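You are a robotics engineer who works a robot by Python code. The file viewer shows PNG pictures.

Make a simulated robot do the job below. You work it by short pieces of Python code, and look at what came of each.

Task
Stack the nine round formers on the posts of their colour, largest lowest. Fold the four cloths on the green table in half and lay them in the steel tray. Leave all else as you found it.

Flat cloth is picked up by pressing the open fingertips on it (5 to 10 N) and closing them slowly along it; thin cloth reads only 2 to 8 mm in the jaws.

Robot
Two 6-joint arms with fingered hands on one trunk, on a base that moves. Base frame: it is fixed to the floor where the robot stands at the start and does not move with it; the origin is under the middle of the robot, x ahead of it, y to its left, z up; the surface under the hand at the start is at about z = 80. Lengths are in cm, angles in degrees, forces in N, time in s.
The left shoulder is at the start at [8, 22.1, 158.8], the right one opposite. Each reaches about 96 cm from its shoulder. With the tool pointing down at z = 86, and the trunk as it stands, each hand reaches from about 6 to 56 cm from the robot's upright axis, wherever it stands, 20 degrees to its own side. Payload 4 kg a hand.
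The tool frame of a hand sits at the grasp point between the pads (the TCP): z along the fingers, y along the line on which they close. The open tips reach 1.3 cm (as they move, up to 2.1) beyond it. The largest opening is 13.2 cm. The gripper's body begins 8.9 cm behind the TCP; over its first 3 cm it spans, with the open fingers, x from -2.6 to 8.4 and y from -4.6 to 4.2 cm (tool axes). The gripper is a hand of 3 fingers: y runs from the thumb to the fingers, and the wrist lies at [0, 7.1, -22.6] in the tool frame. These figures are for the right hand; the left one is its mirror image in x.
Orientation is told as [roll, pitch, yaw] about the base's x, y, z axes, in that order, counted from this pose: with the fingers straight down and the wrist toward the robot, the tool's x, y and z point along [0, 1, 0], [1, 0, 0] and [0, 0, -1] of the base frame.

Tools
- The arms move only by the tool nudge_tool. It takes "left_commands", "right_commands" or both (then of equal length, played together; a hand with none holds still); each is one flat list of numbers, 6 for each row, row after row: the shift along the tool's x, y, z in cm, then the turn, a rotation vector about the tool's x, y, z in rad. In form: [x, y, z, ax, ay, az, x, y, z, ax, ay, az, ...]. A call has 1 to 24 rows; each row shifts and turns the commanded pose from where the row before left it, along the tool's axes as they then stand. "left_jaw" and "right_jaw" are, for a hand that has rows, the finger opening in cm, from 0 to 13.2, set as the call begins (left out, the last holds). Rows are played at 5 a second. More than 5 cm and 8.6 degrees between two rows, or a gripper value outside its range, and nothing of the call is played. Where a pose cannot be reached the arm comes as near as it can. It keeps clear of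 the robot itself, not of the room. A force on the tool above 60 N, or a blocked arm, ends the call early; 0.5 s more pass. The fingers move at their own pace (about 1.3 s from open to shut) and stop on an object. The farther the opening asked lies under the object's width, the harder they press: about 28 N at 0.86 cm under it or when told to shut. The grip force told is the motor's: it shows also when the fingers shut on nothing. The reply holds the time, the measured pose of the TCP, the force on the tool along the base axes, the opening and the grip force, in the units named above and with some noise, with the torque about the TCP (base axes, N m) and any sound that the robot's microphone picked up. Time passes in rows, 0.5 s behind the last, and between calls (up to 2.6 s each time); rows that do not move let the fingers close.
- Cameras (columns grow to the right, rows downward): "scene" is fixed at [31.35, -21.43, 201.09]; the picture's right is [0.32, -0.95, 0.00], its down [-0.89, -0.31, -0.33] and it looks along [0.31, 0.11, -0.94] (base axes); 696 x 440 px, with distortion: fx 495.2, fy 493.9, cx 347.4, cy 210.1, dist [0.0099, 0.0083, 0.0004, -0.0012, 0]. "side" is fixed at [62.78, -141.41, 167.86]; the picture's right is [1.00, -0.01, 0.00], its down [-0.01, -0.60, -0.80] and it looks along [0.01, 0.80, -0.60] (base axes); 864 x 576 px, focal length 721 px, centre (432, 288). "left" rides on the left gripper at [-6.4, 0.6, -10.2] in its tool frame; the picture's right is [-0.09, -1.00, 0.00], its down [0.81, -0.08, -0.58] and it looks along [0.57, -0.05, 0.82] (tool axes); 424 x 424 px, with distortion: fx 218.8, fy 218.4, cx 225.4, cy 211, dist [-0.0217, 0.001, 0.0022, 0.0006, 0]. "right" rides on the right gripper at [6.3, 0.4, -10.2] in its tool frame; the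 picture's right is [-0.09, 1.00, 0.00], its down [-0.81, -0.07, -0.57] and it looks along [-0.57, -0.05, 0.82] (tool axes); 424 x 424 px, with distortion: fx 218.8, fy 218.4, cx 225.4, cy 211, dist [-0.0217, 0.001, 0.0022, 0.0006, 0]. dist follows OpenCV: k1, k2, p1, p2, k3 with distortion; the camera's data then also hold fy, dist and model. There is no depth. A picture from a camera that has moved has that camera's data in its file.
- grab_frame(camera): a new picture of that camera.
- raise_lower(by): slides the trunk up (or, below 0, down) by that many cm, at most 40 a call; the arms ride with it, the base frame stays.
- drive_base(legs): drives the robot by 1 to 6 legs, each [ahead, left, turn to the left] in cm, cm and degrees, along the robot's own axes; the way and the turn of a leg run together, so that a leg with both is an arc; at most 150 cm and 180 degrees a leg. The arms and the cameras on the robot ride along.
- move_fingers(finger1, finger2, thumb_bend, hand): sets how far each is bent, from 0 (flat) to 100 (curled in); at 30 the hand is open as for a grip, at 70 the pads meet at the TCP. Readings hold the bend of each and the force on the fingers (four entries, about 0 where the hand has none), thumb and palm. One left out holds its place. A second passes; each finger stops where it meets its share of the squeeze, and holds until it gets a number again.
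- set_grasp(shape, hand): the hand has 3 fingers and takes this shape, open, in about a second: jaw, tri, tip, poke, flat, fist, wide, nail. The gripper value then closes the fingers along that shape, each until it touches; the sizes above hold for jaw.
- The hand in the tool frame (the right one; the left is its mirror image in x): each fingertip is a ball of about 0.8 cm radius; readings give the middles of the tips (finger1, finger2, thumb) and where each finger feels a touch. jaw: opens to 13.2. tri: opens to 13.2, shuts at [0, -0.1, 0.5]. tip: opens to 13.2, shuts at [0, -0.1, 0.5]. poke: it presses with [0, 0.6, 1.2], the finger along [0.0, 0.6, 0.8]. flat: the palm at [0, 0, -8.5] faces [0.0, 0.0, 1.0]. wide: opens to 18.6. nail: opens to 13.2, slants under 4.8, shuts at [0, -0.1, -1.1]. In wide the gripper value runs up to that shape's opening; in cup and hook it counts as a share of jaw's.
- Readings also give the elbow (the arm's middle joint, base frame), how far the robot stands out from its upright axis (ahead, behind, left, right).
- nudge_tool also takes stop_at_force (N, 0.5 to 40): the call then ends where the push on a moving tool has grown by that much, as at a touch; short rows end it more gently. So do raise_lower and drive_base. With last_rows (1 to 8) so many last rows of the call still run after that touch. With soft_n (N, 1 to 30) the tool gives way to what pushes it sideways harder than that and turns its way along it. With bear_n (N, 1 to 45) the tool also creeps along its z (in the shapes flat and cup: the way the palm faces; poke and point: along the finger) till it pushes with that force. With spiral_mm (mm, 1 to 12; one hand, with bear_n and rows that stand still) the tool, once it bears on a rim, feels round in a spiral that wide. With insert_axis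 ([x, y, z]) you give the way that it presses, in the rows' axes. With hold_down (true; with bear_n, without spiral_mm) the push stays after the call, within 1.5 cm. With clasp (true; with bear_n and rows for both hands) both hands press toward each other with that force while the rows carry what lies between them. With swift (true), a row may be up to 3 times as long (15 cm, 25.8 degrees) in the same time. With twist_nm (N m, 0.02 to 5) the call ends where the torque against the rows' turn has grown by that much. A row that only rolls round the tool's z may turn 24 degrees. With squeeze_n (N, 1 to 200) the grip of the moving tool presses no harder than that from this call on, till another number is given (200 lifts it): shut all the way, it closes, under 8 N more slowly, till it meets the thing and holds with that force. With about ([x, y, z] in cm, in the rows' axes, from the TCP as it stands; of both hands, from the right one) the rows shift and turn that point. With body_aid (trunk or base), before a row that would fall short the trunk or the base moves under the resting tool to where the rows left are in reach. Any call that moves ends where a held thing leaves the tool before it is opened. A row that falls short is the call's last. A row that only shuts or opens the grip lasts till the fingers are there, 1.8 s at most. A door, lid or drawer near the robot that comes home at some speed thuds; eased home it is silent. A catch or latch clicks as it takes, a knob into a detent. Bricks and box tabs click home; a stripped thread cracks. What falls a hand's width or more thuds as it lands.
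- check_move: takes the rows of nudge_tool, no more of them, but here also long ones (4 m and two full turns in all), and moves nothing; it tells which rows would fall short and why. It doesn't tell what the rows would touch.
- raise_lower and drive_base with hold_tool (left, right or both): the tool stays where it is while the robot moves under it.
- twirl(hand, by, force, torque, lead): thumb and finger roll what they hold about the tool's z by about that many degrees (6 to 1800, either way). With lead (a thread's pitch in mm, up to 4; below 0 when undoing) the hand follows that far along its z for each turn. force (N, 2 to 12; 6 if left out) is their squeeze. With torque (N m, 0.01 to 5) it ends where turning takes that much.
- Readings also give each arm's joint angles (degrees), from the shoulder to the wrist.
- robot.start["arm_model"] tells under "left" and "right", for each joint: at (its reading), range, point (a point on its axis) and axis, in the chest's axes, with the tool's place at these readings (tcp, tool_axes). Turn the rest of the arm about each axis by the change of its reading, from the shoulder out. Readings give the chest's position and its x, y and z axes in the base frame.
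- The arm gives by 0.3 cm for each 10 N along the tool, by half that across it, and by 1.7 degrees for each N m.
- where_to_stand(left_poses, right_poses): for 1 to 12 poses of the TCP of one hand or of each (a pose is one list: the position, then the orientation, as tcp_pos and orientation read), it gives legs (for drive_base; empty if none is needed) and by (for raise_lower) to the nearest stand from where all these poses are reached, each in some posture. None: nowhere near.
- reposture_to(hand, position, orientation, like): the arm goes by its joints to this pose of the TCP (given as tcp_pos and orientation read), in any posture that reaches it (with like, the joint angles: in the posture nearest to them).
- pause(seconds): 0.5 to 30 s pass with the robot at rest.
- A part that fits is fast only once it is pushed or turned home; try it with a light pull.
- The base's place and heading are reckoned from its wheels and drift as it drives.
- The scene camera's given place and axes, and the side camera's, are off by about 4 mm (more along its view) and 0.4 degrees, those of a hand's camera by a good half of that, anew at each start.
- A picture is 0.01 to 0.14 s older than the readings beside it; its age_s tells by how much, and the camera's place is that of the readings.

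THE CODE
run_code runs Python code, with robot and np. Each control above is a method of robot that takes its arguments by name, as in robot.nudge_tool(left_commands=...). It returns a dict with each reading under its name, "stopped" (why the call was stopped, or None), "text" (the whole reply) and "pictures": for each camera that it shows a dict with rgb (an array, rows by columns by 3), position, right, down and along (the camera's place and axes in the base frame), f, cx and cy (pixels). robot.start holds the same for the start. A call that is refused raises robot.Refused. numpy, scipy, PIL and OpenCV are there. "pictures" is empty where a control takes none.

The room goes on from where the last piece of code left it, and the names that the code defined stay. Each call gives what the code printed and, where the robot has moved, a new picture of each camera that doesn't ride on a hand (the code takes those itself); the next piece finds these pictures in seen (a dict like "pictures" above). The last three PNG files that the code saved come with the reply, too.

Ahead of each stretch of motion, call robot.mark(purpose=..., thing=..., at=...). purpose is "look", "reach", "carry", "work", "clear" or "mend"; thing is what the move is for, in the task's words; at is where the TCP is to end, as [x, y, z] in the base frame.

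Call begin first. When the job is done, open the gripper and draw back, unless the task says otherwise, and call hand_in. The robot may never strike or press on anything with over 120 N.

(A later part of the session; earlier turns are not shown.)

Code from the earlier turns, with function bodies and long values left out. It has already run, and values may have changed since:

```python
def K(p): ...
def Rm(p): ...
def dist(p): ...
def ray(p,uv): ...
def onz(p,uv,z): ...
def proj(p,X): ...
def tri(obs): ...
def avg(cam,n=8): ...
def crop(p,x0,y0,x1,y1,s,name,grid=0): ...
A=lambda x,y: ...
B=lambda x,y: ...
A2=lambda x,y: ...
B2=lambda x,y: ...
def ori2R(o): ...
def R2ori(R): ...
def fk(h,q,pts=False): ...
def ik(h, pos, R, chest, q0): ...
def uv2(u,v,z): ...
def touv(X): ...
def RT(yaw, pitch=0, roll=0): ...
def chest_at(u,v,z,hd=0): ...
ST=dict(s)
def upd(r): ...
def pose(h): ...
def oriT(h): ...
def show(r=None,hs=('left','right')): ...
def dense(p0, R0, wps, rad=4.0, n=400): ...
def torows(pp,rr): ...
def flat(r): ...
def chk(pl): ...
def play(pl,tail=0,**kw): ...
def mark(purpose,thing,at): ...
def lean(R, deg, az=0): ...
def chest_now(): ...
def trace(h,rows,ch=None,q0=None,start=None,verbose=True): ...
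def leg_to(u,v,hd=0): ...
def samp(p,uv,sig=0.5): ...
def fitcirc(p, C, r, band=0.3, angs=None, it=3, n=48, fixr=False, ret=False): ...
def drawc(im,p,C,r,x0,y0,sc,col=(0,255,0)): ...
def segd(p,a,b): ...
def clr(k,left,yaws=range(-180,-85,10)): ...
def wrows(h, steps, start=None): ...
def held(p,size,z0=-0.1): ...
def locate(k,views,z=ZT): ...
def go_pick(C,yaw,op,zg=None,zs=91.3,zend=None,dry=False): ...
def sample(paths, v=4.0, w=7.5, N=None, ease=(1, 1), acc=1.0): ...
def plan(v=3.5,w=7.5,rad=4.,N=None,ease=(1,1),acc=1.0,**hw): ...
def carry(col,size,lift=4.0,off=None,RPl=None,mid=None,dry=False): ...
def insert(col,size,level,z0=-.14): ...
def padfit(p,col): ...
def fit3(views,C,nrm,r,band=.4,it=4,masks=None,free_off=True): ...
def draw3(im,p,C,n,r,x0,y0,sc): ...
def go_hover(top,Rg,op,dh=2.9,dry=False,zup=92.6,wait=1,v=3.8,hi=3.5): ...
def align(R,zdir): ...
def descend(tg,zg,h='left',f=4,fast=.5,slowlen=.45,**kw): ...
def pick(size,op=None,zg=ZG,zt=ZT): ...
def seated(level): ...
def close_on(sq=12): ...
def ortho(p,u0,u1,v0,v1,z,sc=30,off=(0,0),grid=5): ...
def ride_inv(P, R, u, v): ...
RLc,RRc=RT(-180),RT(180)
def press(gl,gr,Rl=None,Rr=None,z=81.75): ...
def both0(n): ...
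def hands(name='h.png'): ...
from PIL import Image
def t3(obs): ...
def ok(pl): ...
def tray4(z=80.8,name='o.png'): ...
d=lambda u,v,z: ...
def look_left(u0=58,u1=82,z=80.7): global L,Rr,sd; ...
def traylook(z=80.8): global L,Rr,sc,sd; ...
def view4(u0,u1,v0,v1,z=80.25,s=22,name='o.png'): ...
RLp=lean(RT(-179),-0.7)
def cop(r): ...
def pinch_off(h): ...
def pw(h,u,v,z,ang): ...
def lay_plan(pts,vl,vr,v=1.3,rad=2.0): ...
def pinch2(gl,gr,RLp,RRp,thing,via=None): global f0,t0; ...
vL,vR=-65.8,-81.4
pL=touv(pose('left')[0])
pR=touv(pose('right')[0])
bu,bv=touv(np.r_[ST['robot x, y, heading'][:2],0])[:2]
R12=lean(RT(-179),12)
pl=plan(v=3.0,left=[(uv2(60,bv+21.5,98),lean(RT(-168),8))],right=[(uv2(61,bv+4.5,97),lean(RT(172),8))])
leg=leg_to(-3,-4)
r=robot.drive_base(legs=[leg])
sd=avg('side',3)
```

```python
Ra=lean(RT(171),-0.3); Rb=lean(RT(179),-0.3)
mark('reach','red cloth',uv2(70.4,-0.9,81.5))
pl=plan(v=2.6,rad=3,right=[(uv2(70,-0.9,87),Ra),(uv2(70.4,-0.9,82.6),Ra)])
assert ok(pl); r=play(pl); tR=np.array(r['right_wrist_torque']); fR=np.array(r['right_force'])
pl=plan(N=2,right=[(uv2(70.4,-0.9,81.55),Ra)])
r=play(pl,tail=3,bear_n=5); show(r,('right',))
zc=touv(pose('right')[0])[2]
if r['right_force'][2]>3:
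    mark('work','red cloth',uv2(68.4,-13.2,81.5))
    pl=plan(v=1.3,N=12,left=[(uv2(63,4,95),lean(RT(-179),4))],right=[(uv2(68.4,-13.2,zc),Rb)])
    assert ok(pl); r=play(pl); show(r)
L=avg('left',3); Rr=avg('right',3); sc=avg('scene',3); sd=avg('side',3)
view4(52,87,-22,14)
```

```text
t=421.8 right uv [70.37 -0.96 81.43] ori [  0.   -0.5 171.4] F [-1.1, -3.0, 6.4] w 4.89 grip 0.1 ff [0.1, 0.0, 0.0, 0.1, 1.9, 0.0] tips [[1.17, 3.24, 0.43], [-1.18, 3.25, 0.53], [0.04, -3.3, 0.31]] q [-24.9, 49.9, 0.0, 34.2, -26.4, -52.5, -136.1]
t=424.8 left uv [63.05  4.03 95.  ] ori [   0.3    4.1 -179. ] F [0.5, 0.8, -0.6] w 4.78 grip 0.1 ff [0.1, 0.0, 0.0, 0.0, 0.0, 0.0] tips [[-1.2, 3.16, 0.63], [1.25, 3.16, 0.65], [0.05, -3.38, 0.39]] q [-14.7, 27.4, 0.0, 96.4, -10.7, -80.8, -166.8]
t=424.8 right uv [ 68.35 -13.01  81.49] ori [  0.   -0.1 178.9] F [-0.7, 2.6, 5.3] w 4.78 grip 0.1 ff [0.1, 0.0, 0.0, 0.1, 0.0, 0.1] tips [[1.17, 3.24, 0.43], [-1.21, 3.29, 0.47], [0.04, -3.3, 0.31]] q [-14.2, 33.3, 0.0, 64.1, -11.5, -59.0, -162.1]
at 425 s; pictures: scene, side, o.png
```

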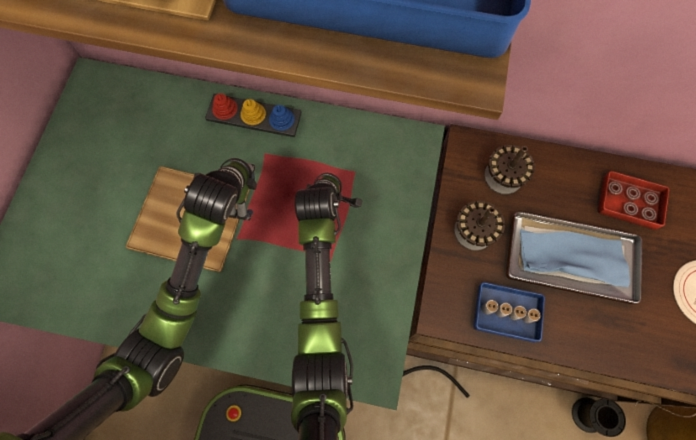

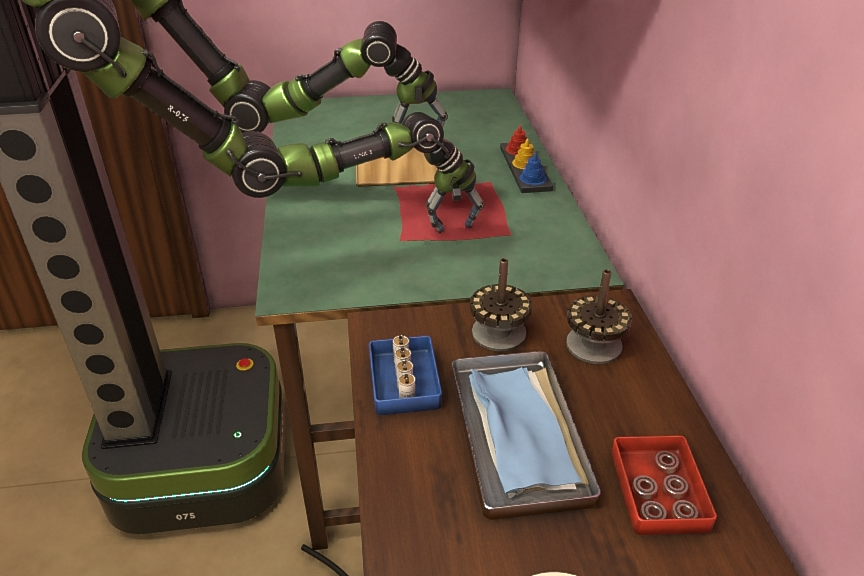

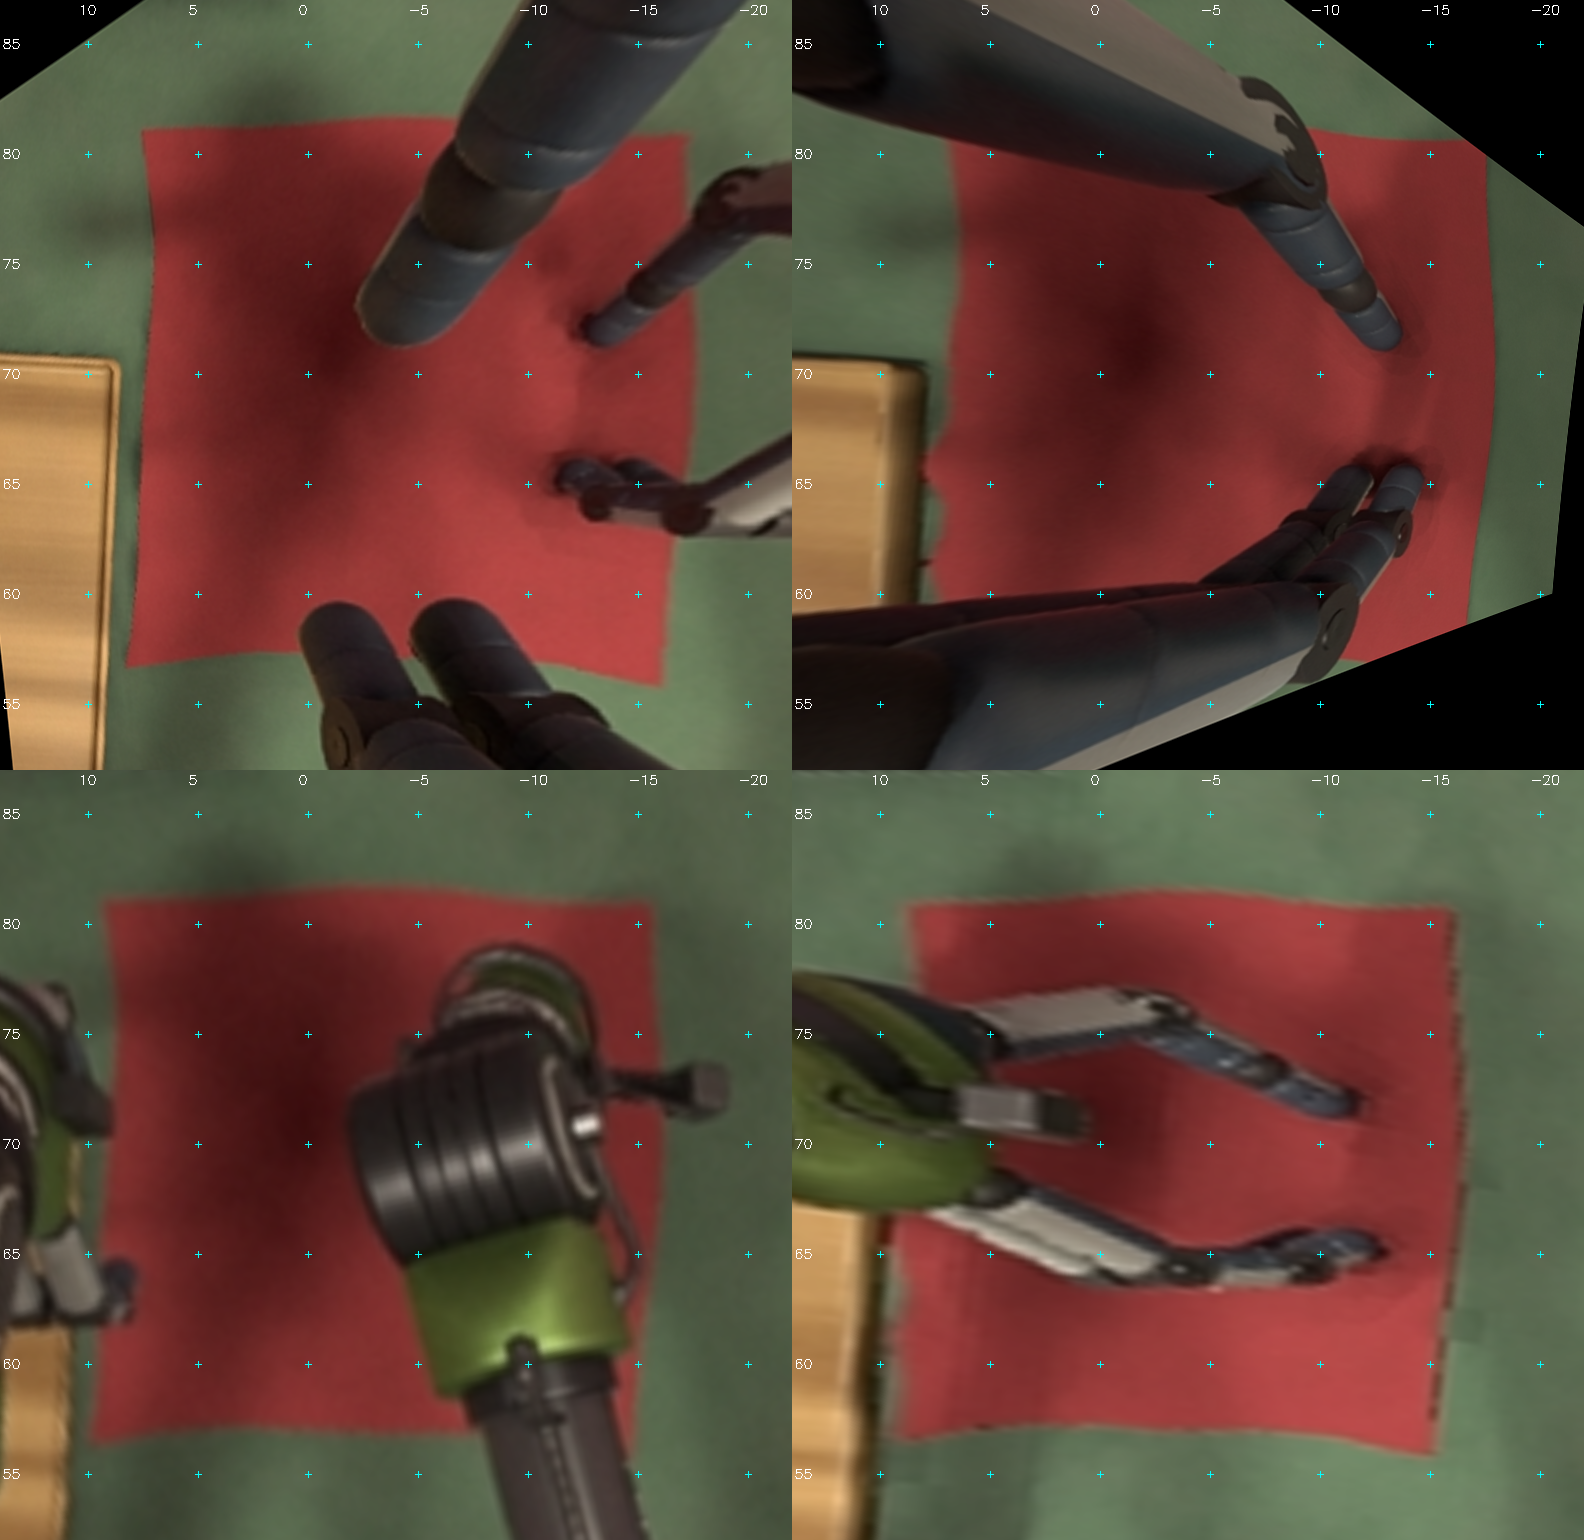

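```python
gl=(69.05,2.85)
mark('reach','red cloth',uv2(*gl,81.5))
pl=plan(v=2.6,rad=3,left=[(uv2(68.7,2.85,87),RLp),(uv2(*gl,82.6),RLp)])
assert ok(pl); r=play(pl)
pl=plan(N=2,left=[(uv2(*gl,81.55),RLp)])
r=play(pl,tail=4,bear_n=6); show(r)
if r['left_force'][2]>3.5 and r['right_force'][2]>3:
    r=play(both0(13),left_jaw=0,right_jaw=0,bear_n=6,squeeze_n=20); show(r)
L=avg('left',2); Rr=avg('right',2); sc=avg('scene',3); sd=avg('side',3)
view4(52,87,-22,14); hp=hands('h.png')
```

```text
t=428.7 left uv [69.06  2.82 81.49] ori [   0.1   -0.4 -179.1] F [-0.9, 0.8, 5.3] w 4.76 grip 0.0 ff [0.0, 0.0, 0.0, 0.0, 0.0, 0.0] tips [[-1.21, 3.21, 0.54], [1.13, 3.24, 0.49], [0.05, -3.38, 0.39]] q [-13.9, 35.1, 0.0, 61.1, -11.0, -58.0, -162.6]
t=428.7 right uv [ 68.31 -13.08  81.47] ori [  0.1  -0.2 178.9] F [-1.2, 2.2, 4.9] w 4.89 grip 0.0 ff [0.0, 0.1, 0.0, 0.0, 0.1, 0.1] tips [[1.17, 3.24, 0.43], [-1.21, 3.23, 0.52], [0.04, -3.3, 0.31]] q [-14.2, 33.5, 0.0, 63.8, -11.5, -59.0, -162.1]
t=431.6 left uv [68.99  2.72 81.58] ori [   0.2   -0.6 -179.1] F [-1.4, -1.8, 6.4] w 0.0 grip 19.8 ff [0.0, 0.0, 0.1, 0.1, 0.0, 0.1] tips [[-1.22, 1.09, 0.57], [1.24, 1.1, 0.59], [-0.02, -0.49, 0.25]] q [-13.9, 35.2, 0.0, 61.0, -10.8, -58.2, -162.7]
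t=431.6 right uv [ 68.26 -13.11  81.56] ori [  0.1  -0.2 179. ] F [-3.1, 0.7, 6.1] w 0.0 grip 20.2 ff [0.0, 0.0, 0.0, 0.0, 0.1, 0.0] tips [[1.19, 1.01, 0.5], [-1.2, 1.23, 0.47], [-0.02, -0.38, 0.16]] q [-14.2, 33.4, 0.0, 64.0, -11.4, -59.0, -162.2]
at 432 s; pictures: scene, side, o.png, h.png
```

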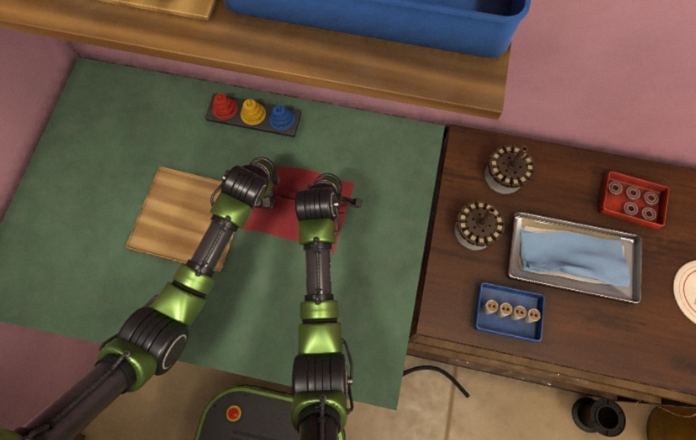

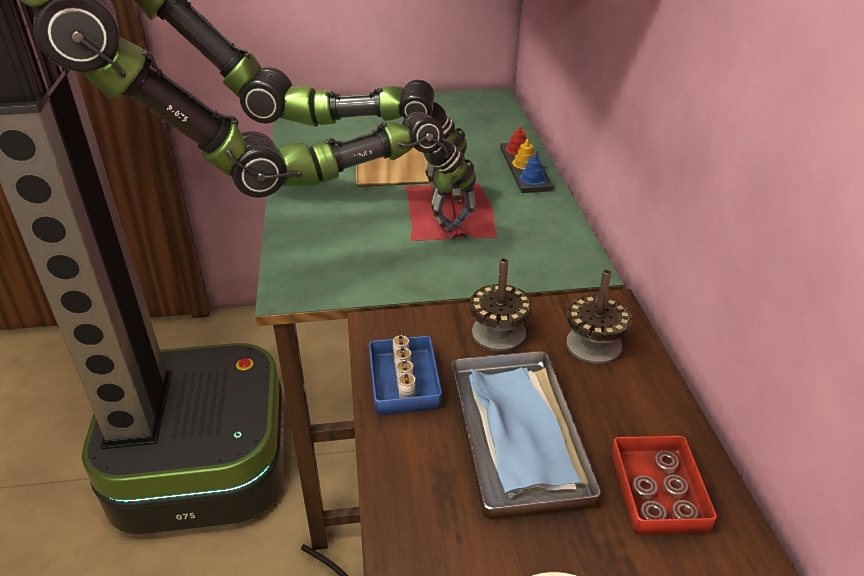

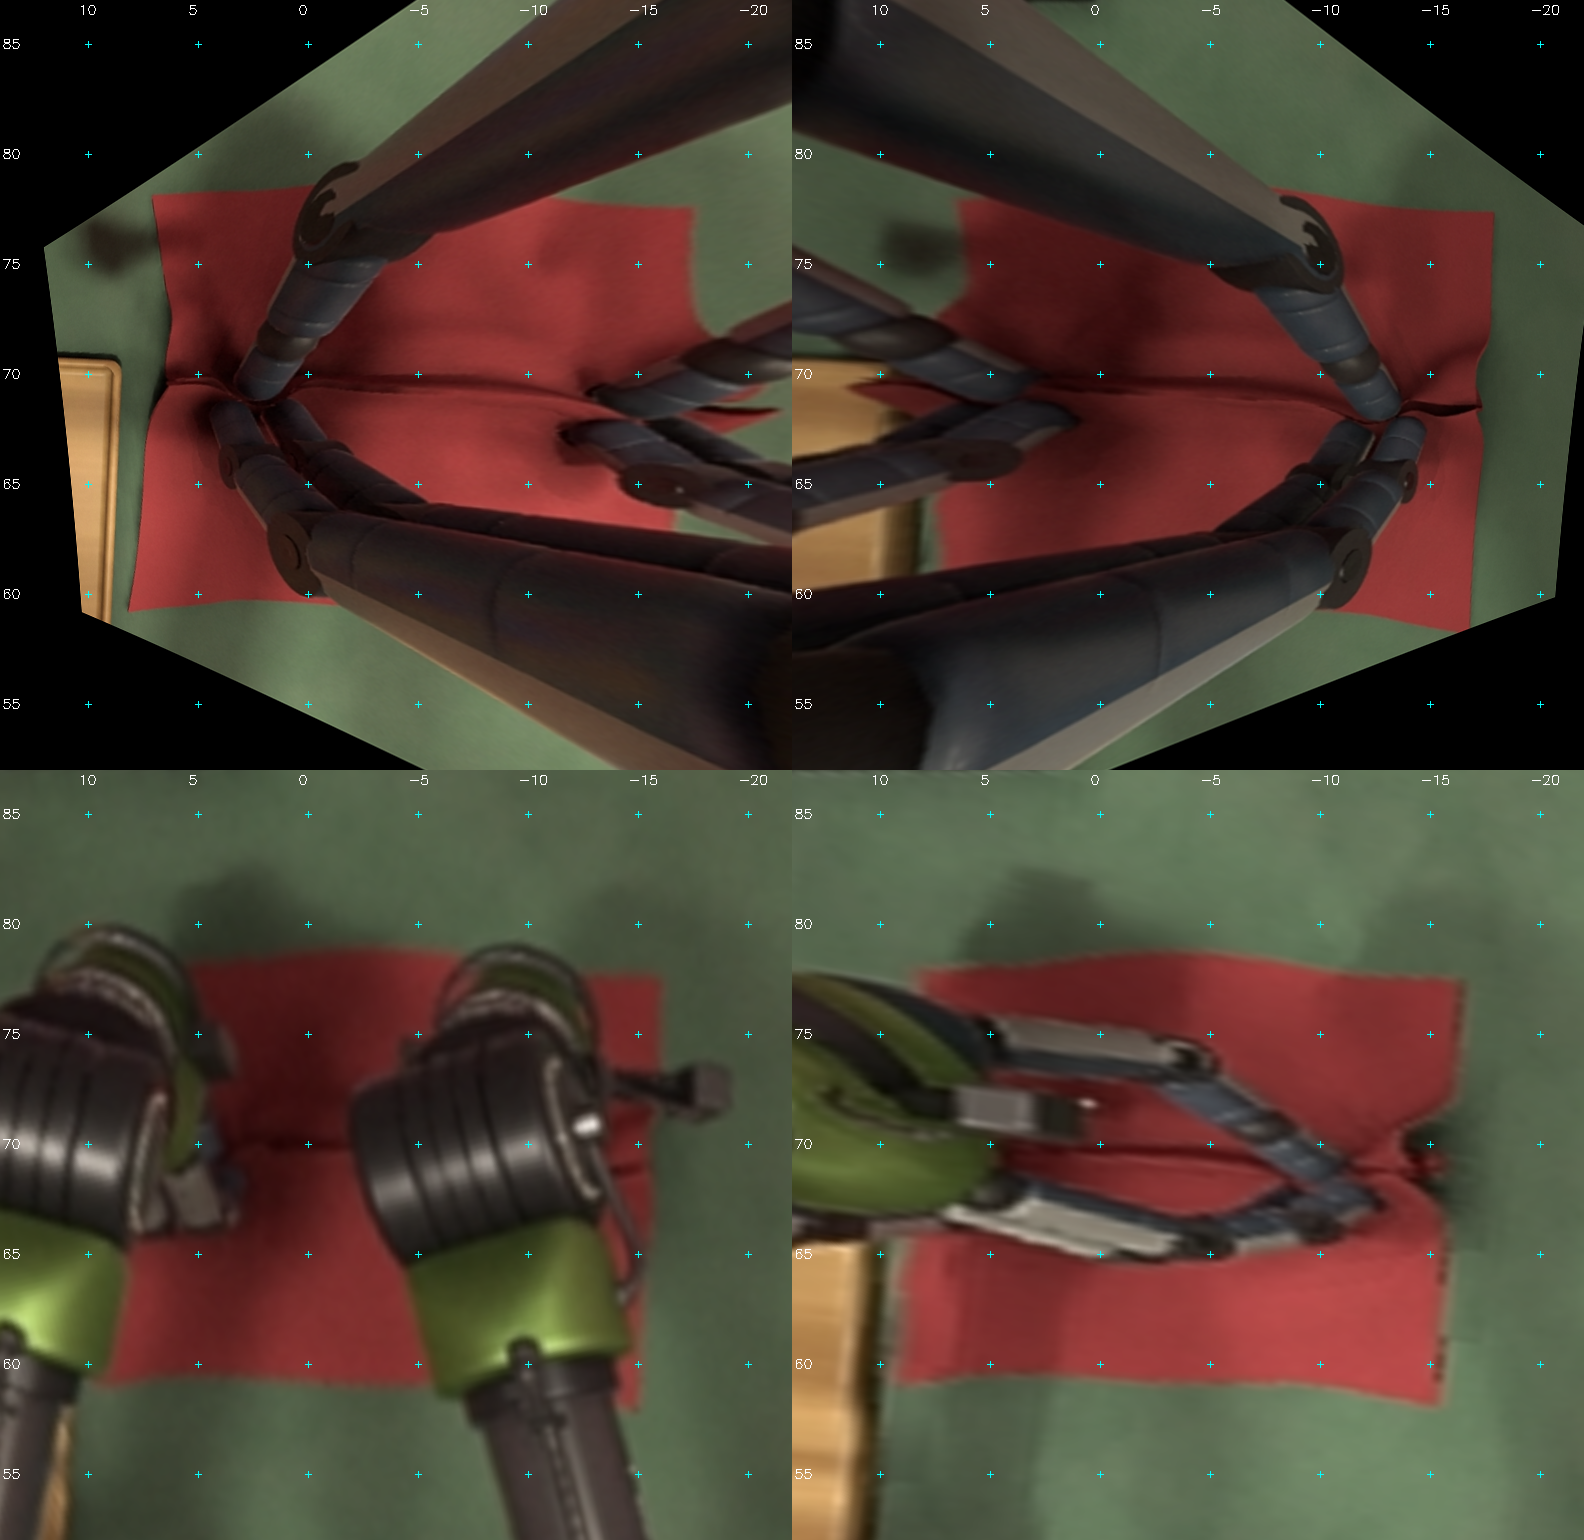

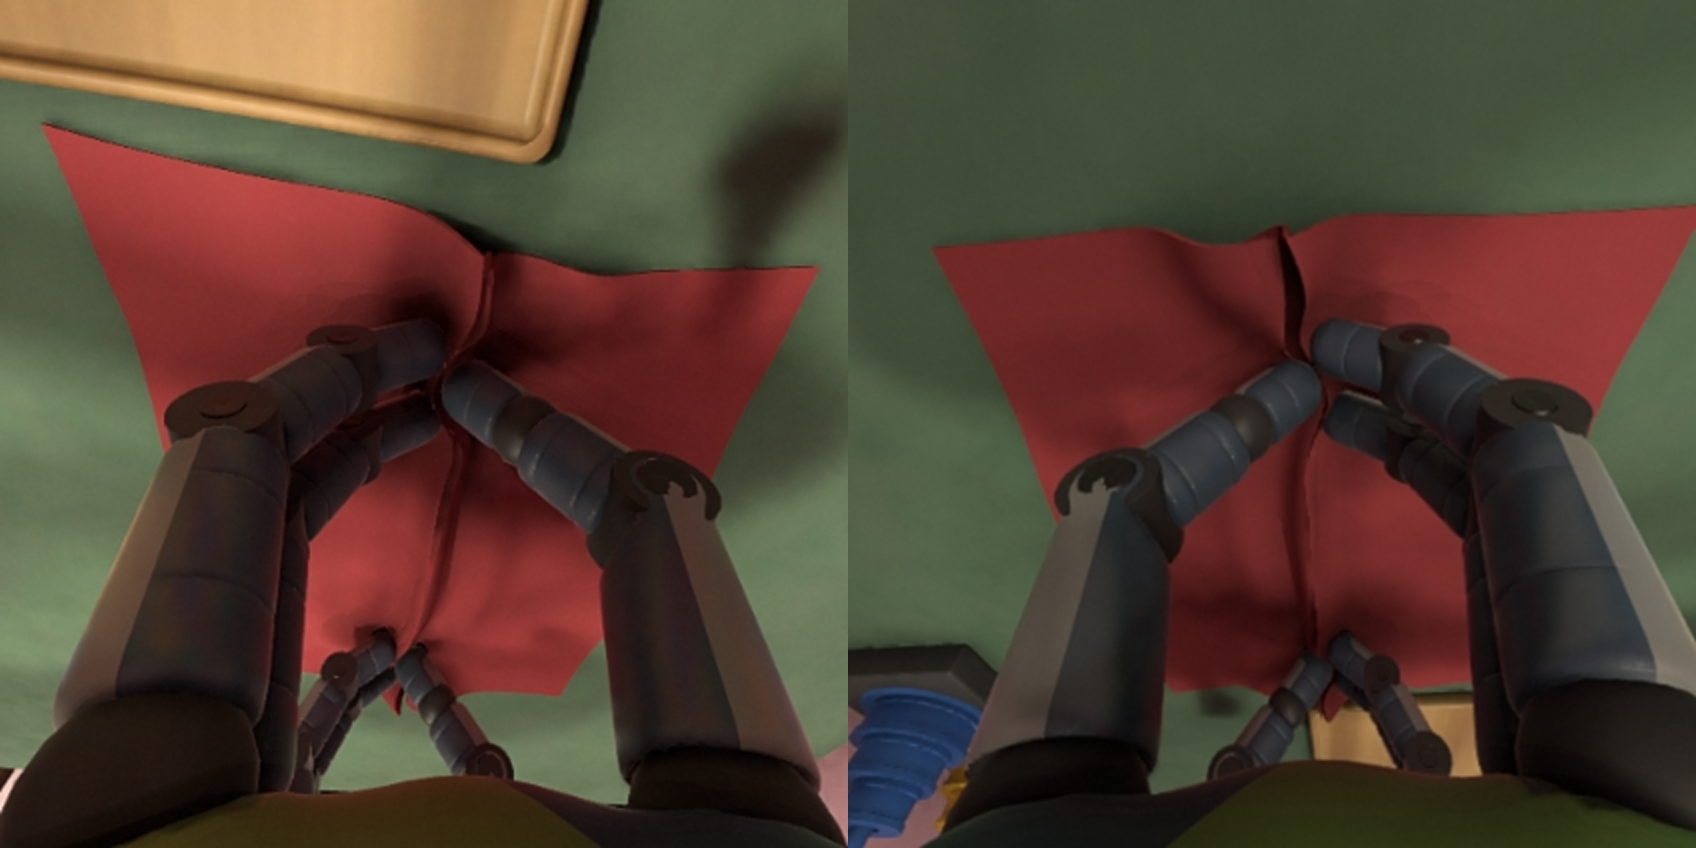

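```python
show()
pl=lay_plan([(68.5,93,6),(57,104.5,22)],2.65,-13.0,v=2.6,rad=5)
print(len(pl['left']))
if ok(pl):
    mark('carry','red cloth',uv2(57,-5.2,104.5))
    r=play(pl); show(r)
    hands('h.png')
    sd=avg('side',3); Image.fromarray(sd['rgb']).save('sd.png')
```

```text
t=431.6 left uv [68.99  2.72 81.58] ori [   0.2   -0.6 -179.1] F [-1.4, -1.8, 6.4] w 0.0 grip 19.8 ff [0.0, 0.0, 0.1, 0.1, 0.0, 0.1] tips [[-1.22, 1.09, 0.57], [1.24, 1.1, 0.59], [-0.02, -0.49, 0.25]] q [-13.9, 35.2, 0.0, 61.0, -10.8, -58.2, -162.7]
t=431.6 right uv [ 68.26 -13.11  81.56] ori [  0.1  -0.2 179. ] F [-3.1, 0.7, 6.1] w 0.0 grip 20.2 ff [0.0, 0.0, 0.0, 0.0, 0.1, 0.0] tips [[1.19, 1.01, 0.5], [-1.2, 1.23, 0.47], [-0.02, -0.38, 0.16]] q [-14.2, 33.4, 0.0, 64.0, -11.4, -59.0, -162.2]
14
t=435.0 left uv [ 57.25   2.61 104.64] ori [   0.1   22.  -179.7] F [1.3, -1.4, -1.0] w 0.0 grip 20.0 ff [0.0, 0.1, 0.0, 0.0, 0.1, 0.0] tips [[-1.18, 0.96, 0.57], [1.24, 1.1, 0.59], [-0.02, -0.49, 0.25]] q [-21.0, 19.0, 0.0, 122.7, -18.8, -81.7, -166.8]
t=435.0 right uv [ 57.25 -13.04 104.55] ori [ -0.2  22.  179.8] F [-0.9, 1.0, -1.3] w 0.0 grip 19.6 ff [0.1, 0.0, 0.0, 0.0, 0.1, 0.1] tips [[1.14, 0.82, 0.53], [-1.28, 0.98, 0.46], [-0.03, -0.3, 0.31]] q [-20.8, 18.8, 0.0, 122.8, -18.6, -81.6, -166.7]
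at 436 s; pictures: scene, side, h.png, sd.png
```

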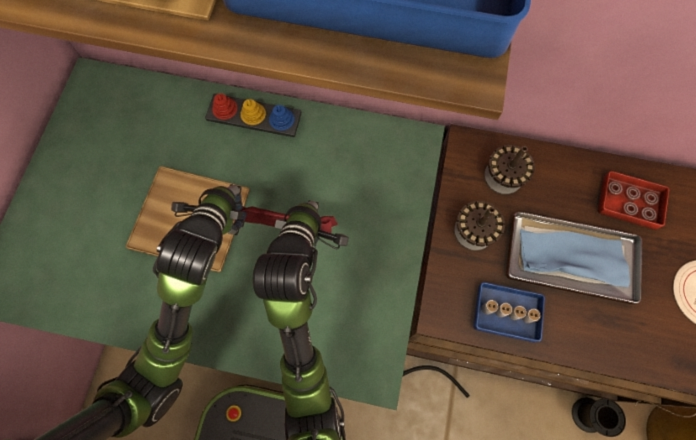

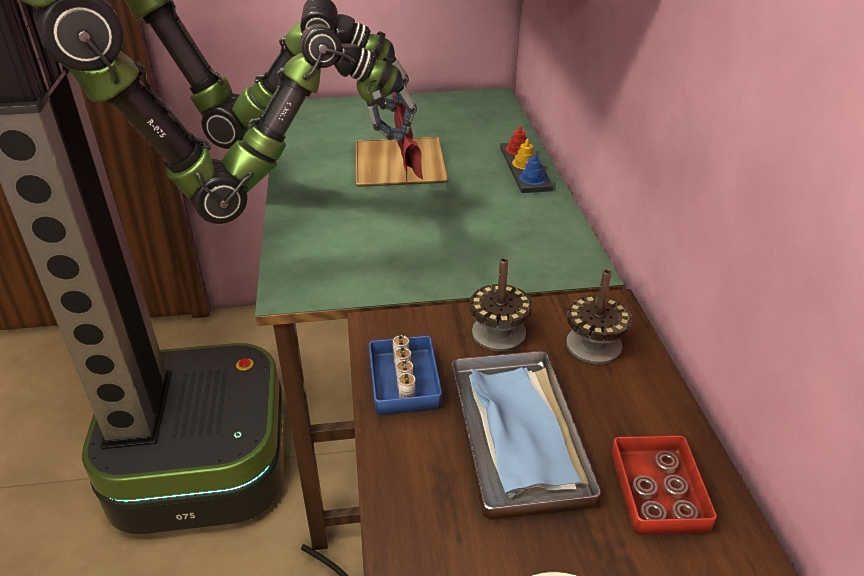

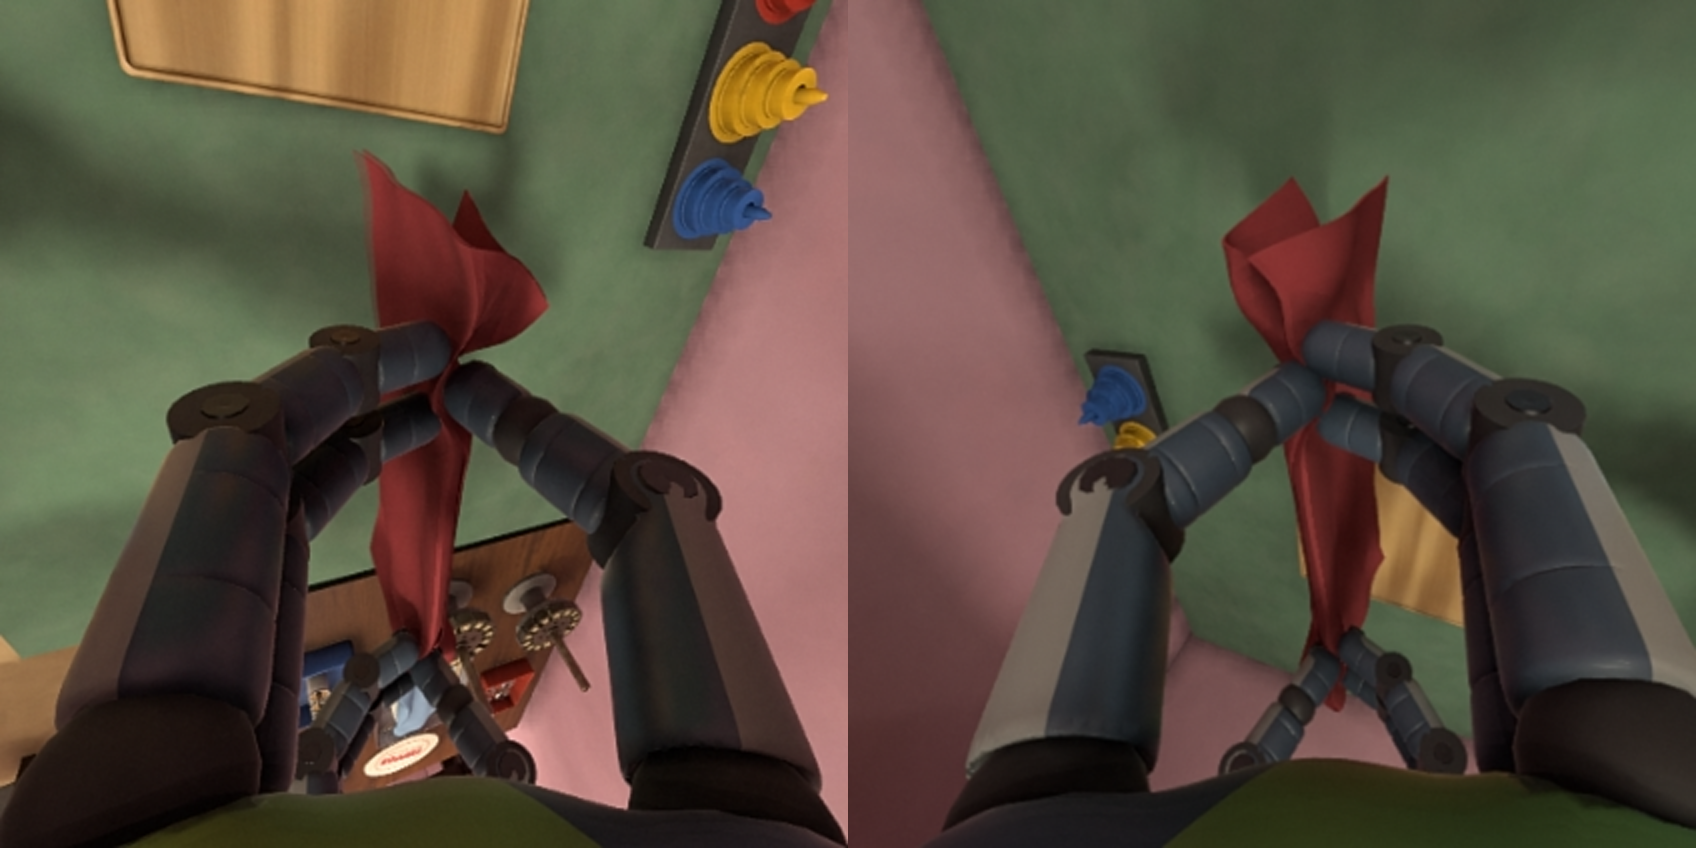

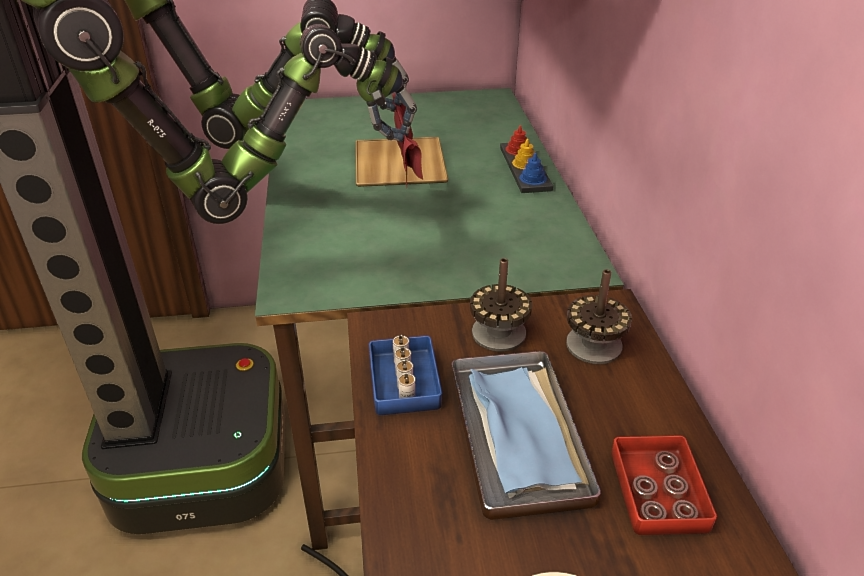

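```python
crop(sd,360,70,470,200,7,'sd.png')
sc=avg('scene',3); crop(sc,170,160,370,270,6,'sc.png')
print(touv(np.r_[ST['robot x, y, heading'][:2],0])[:2], ST['robot x, y, heading'], leg_to(-3,-73))
```

```text
[-3.58 -5.48] [-2.92, -5.86, 6.9] [0.47, -67.52, -0.2]
at 436 s; pictures: sd.png, sc.png
```

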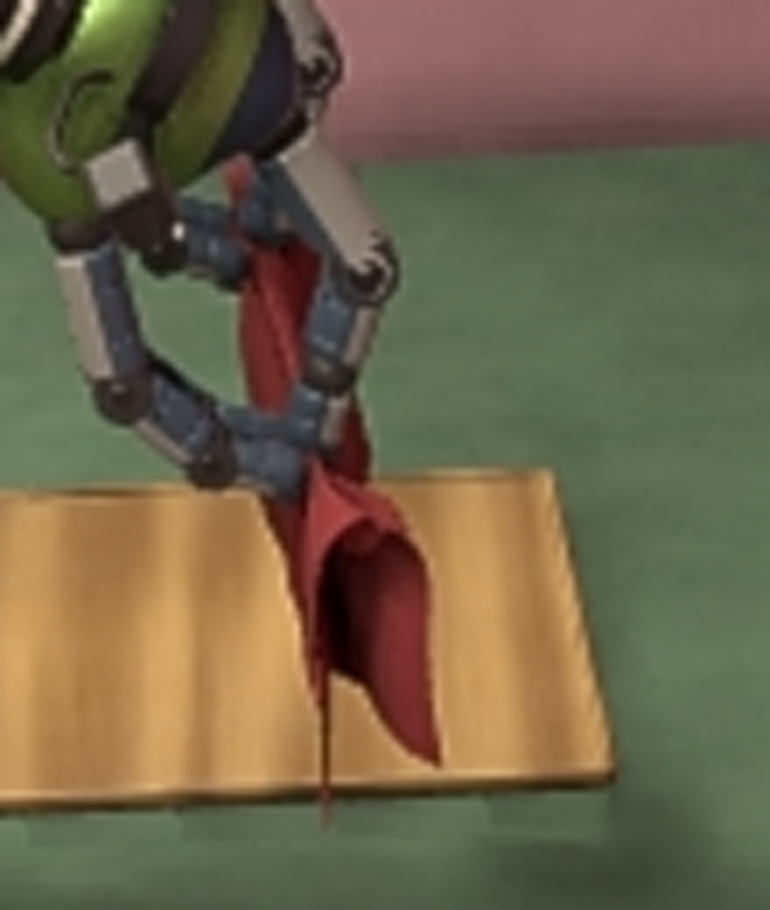

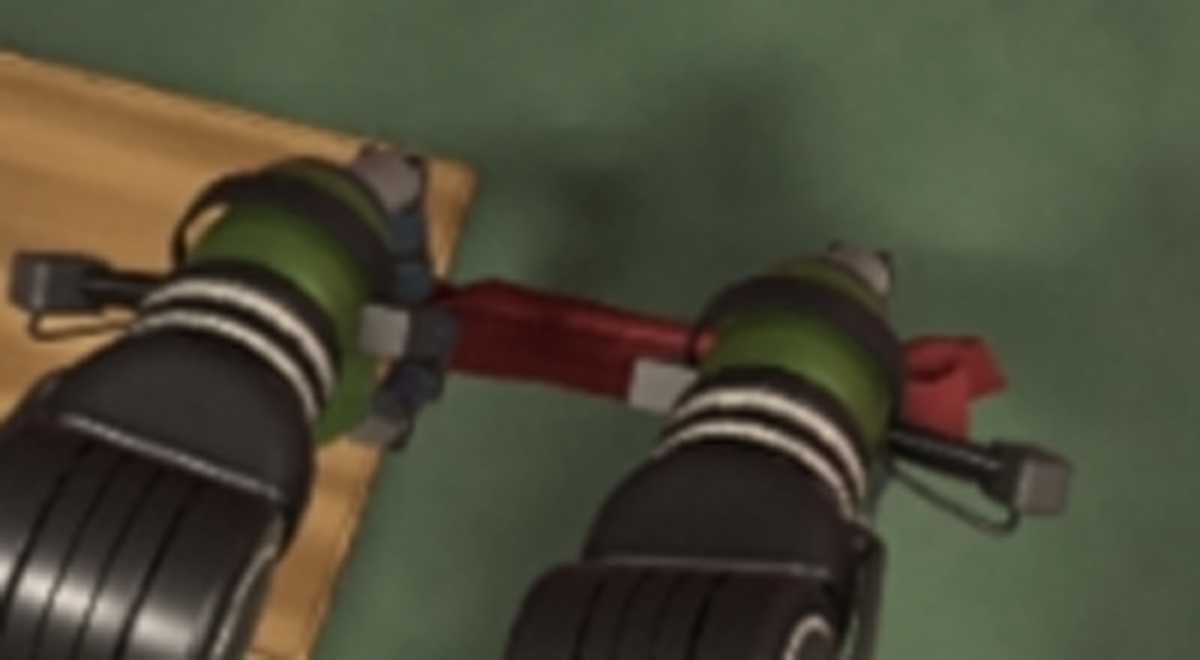

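```python
mark('carry','red cloth',uv2(57.7,-73,104.5))
r=upd(robot.drive_base(legs=[leg_to(-3,-73.3)])); show(r)
print(touv(np.r_[ST['robot x, y, heading'][:2],0])[:2], ST['robot x, y, heading'])
L=avg('left',3); Rr=avg('right',3); sd=avg('side',3); sc=avg('scene',3)
Image.fromarray(np.vstack([ortho(L,54,84,-92,-52,83.5,sc=20),ortho(Rr,54,84,-92,-52,83.5,sc=20)])).save('o.png')
Image.fromarray(np.hstack([crop(L,0,0,424,424,2,None),crop(Rr,0,0,424,424,2,None)])).save('h.png')
crop(sd,380,230,620,520,4,'sd.png')
```

```text
t=439.5 left uv [ 57.33 -64.42 104.62] ori [   0.2   22.  -179.7] F [1.3, -2.1, -0.8] w 0.0 grip 20.4 ff [0.1, 0.1, 0.1, 0.0, 0.1, 0.1] tips [[-1.18, 0.96, 0.57], [1.24, 1.1, 0.59], [-0.02, -0.49, 0.25]] q [-21.0, 18.9, 0.0, 122.7, -18.8, -81.7, -166.8]
t=439.5 right uv [ 57.33 -80.06 104.53] ori [  0.   21.9 179.8] F [-0.9, 1.0, -0.2] w 0.0 grip 20.0 ff [0.0, 0.0, 0.1, 0.0, 0.1, 0.1] tips [[1.14, 0.82, 0.53], [-1.28, 0.98, 0.46], [-0.03, -0.3, 0.31]] q [-20.9, 18.8, 0.0, 122.7, -18.8, -81.6, -166.9]
[ -3.55 -72.37] [4.92, -72.29, 6.9]
at 440 s; pictures: scene, side, o.png, h.png, sd.png
```

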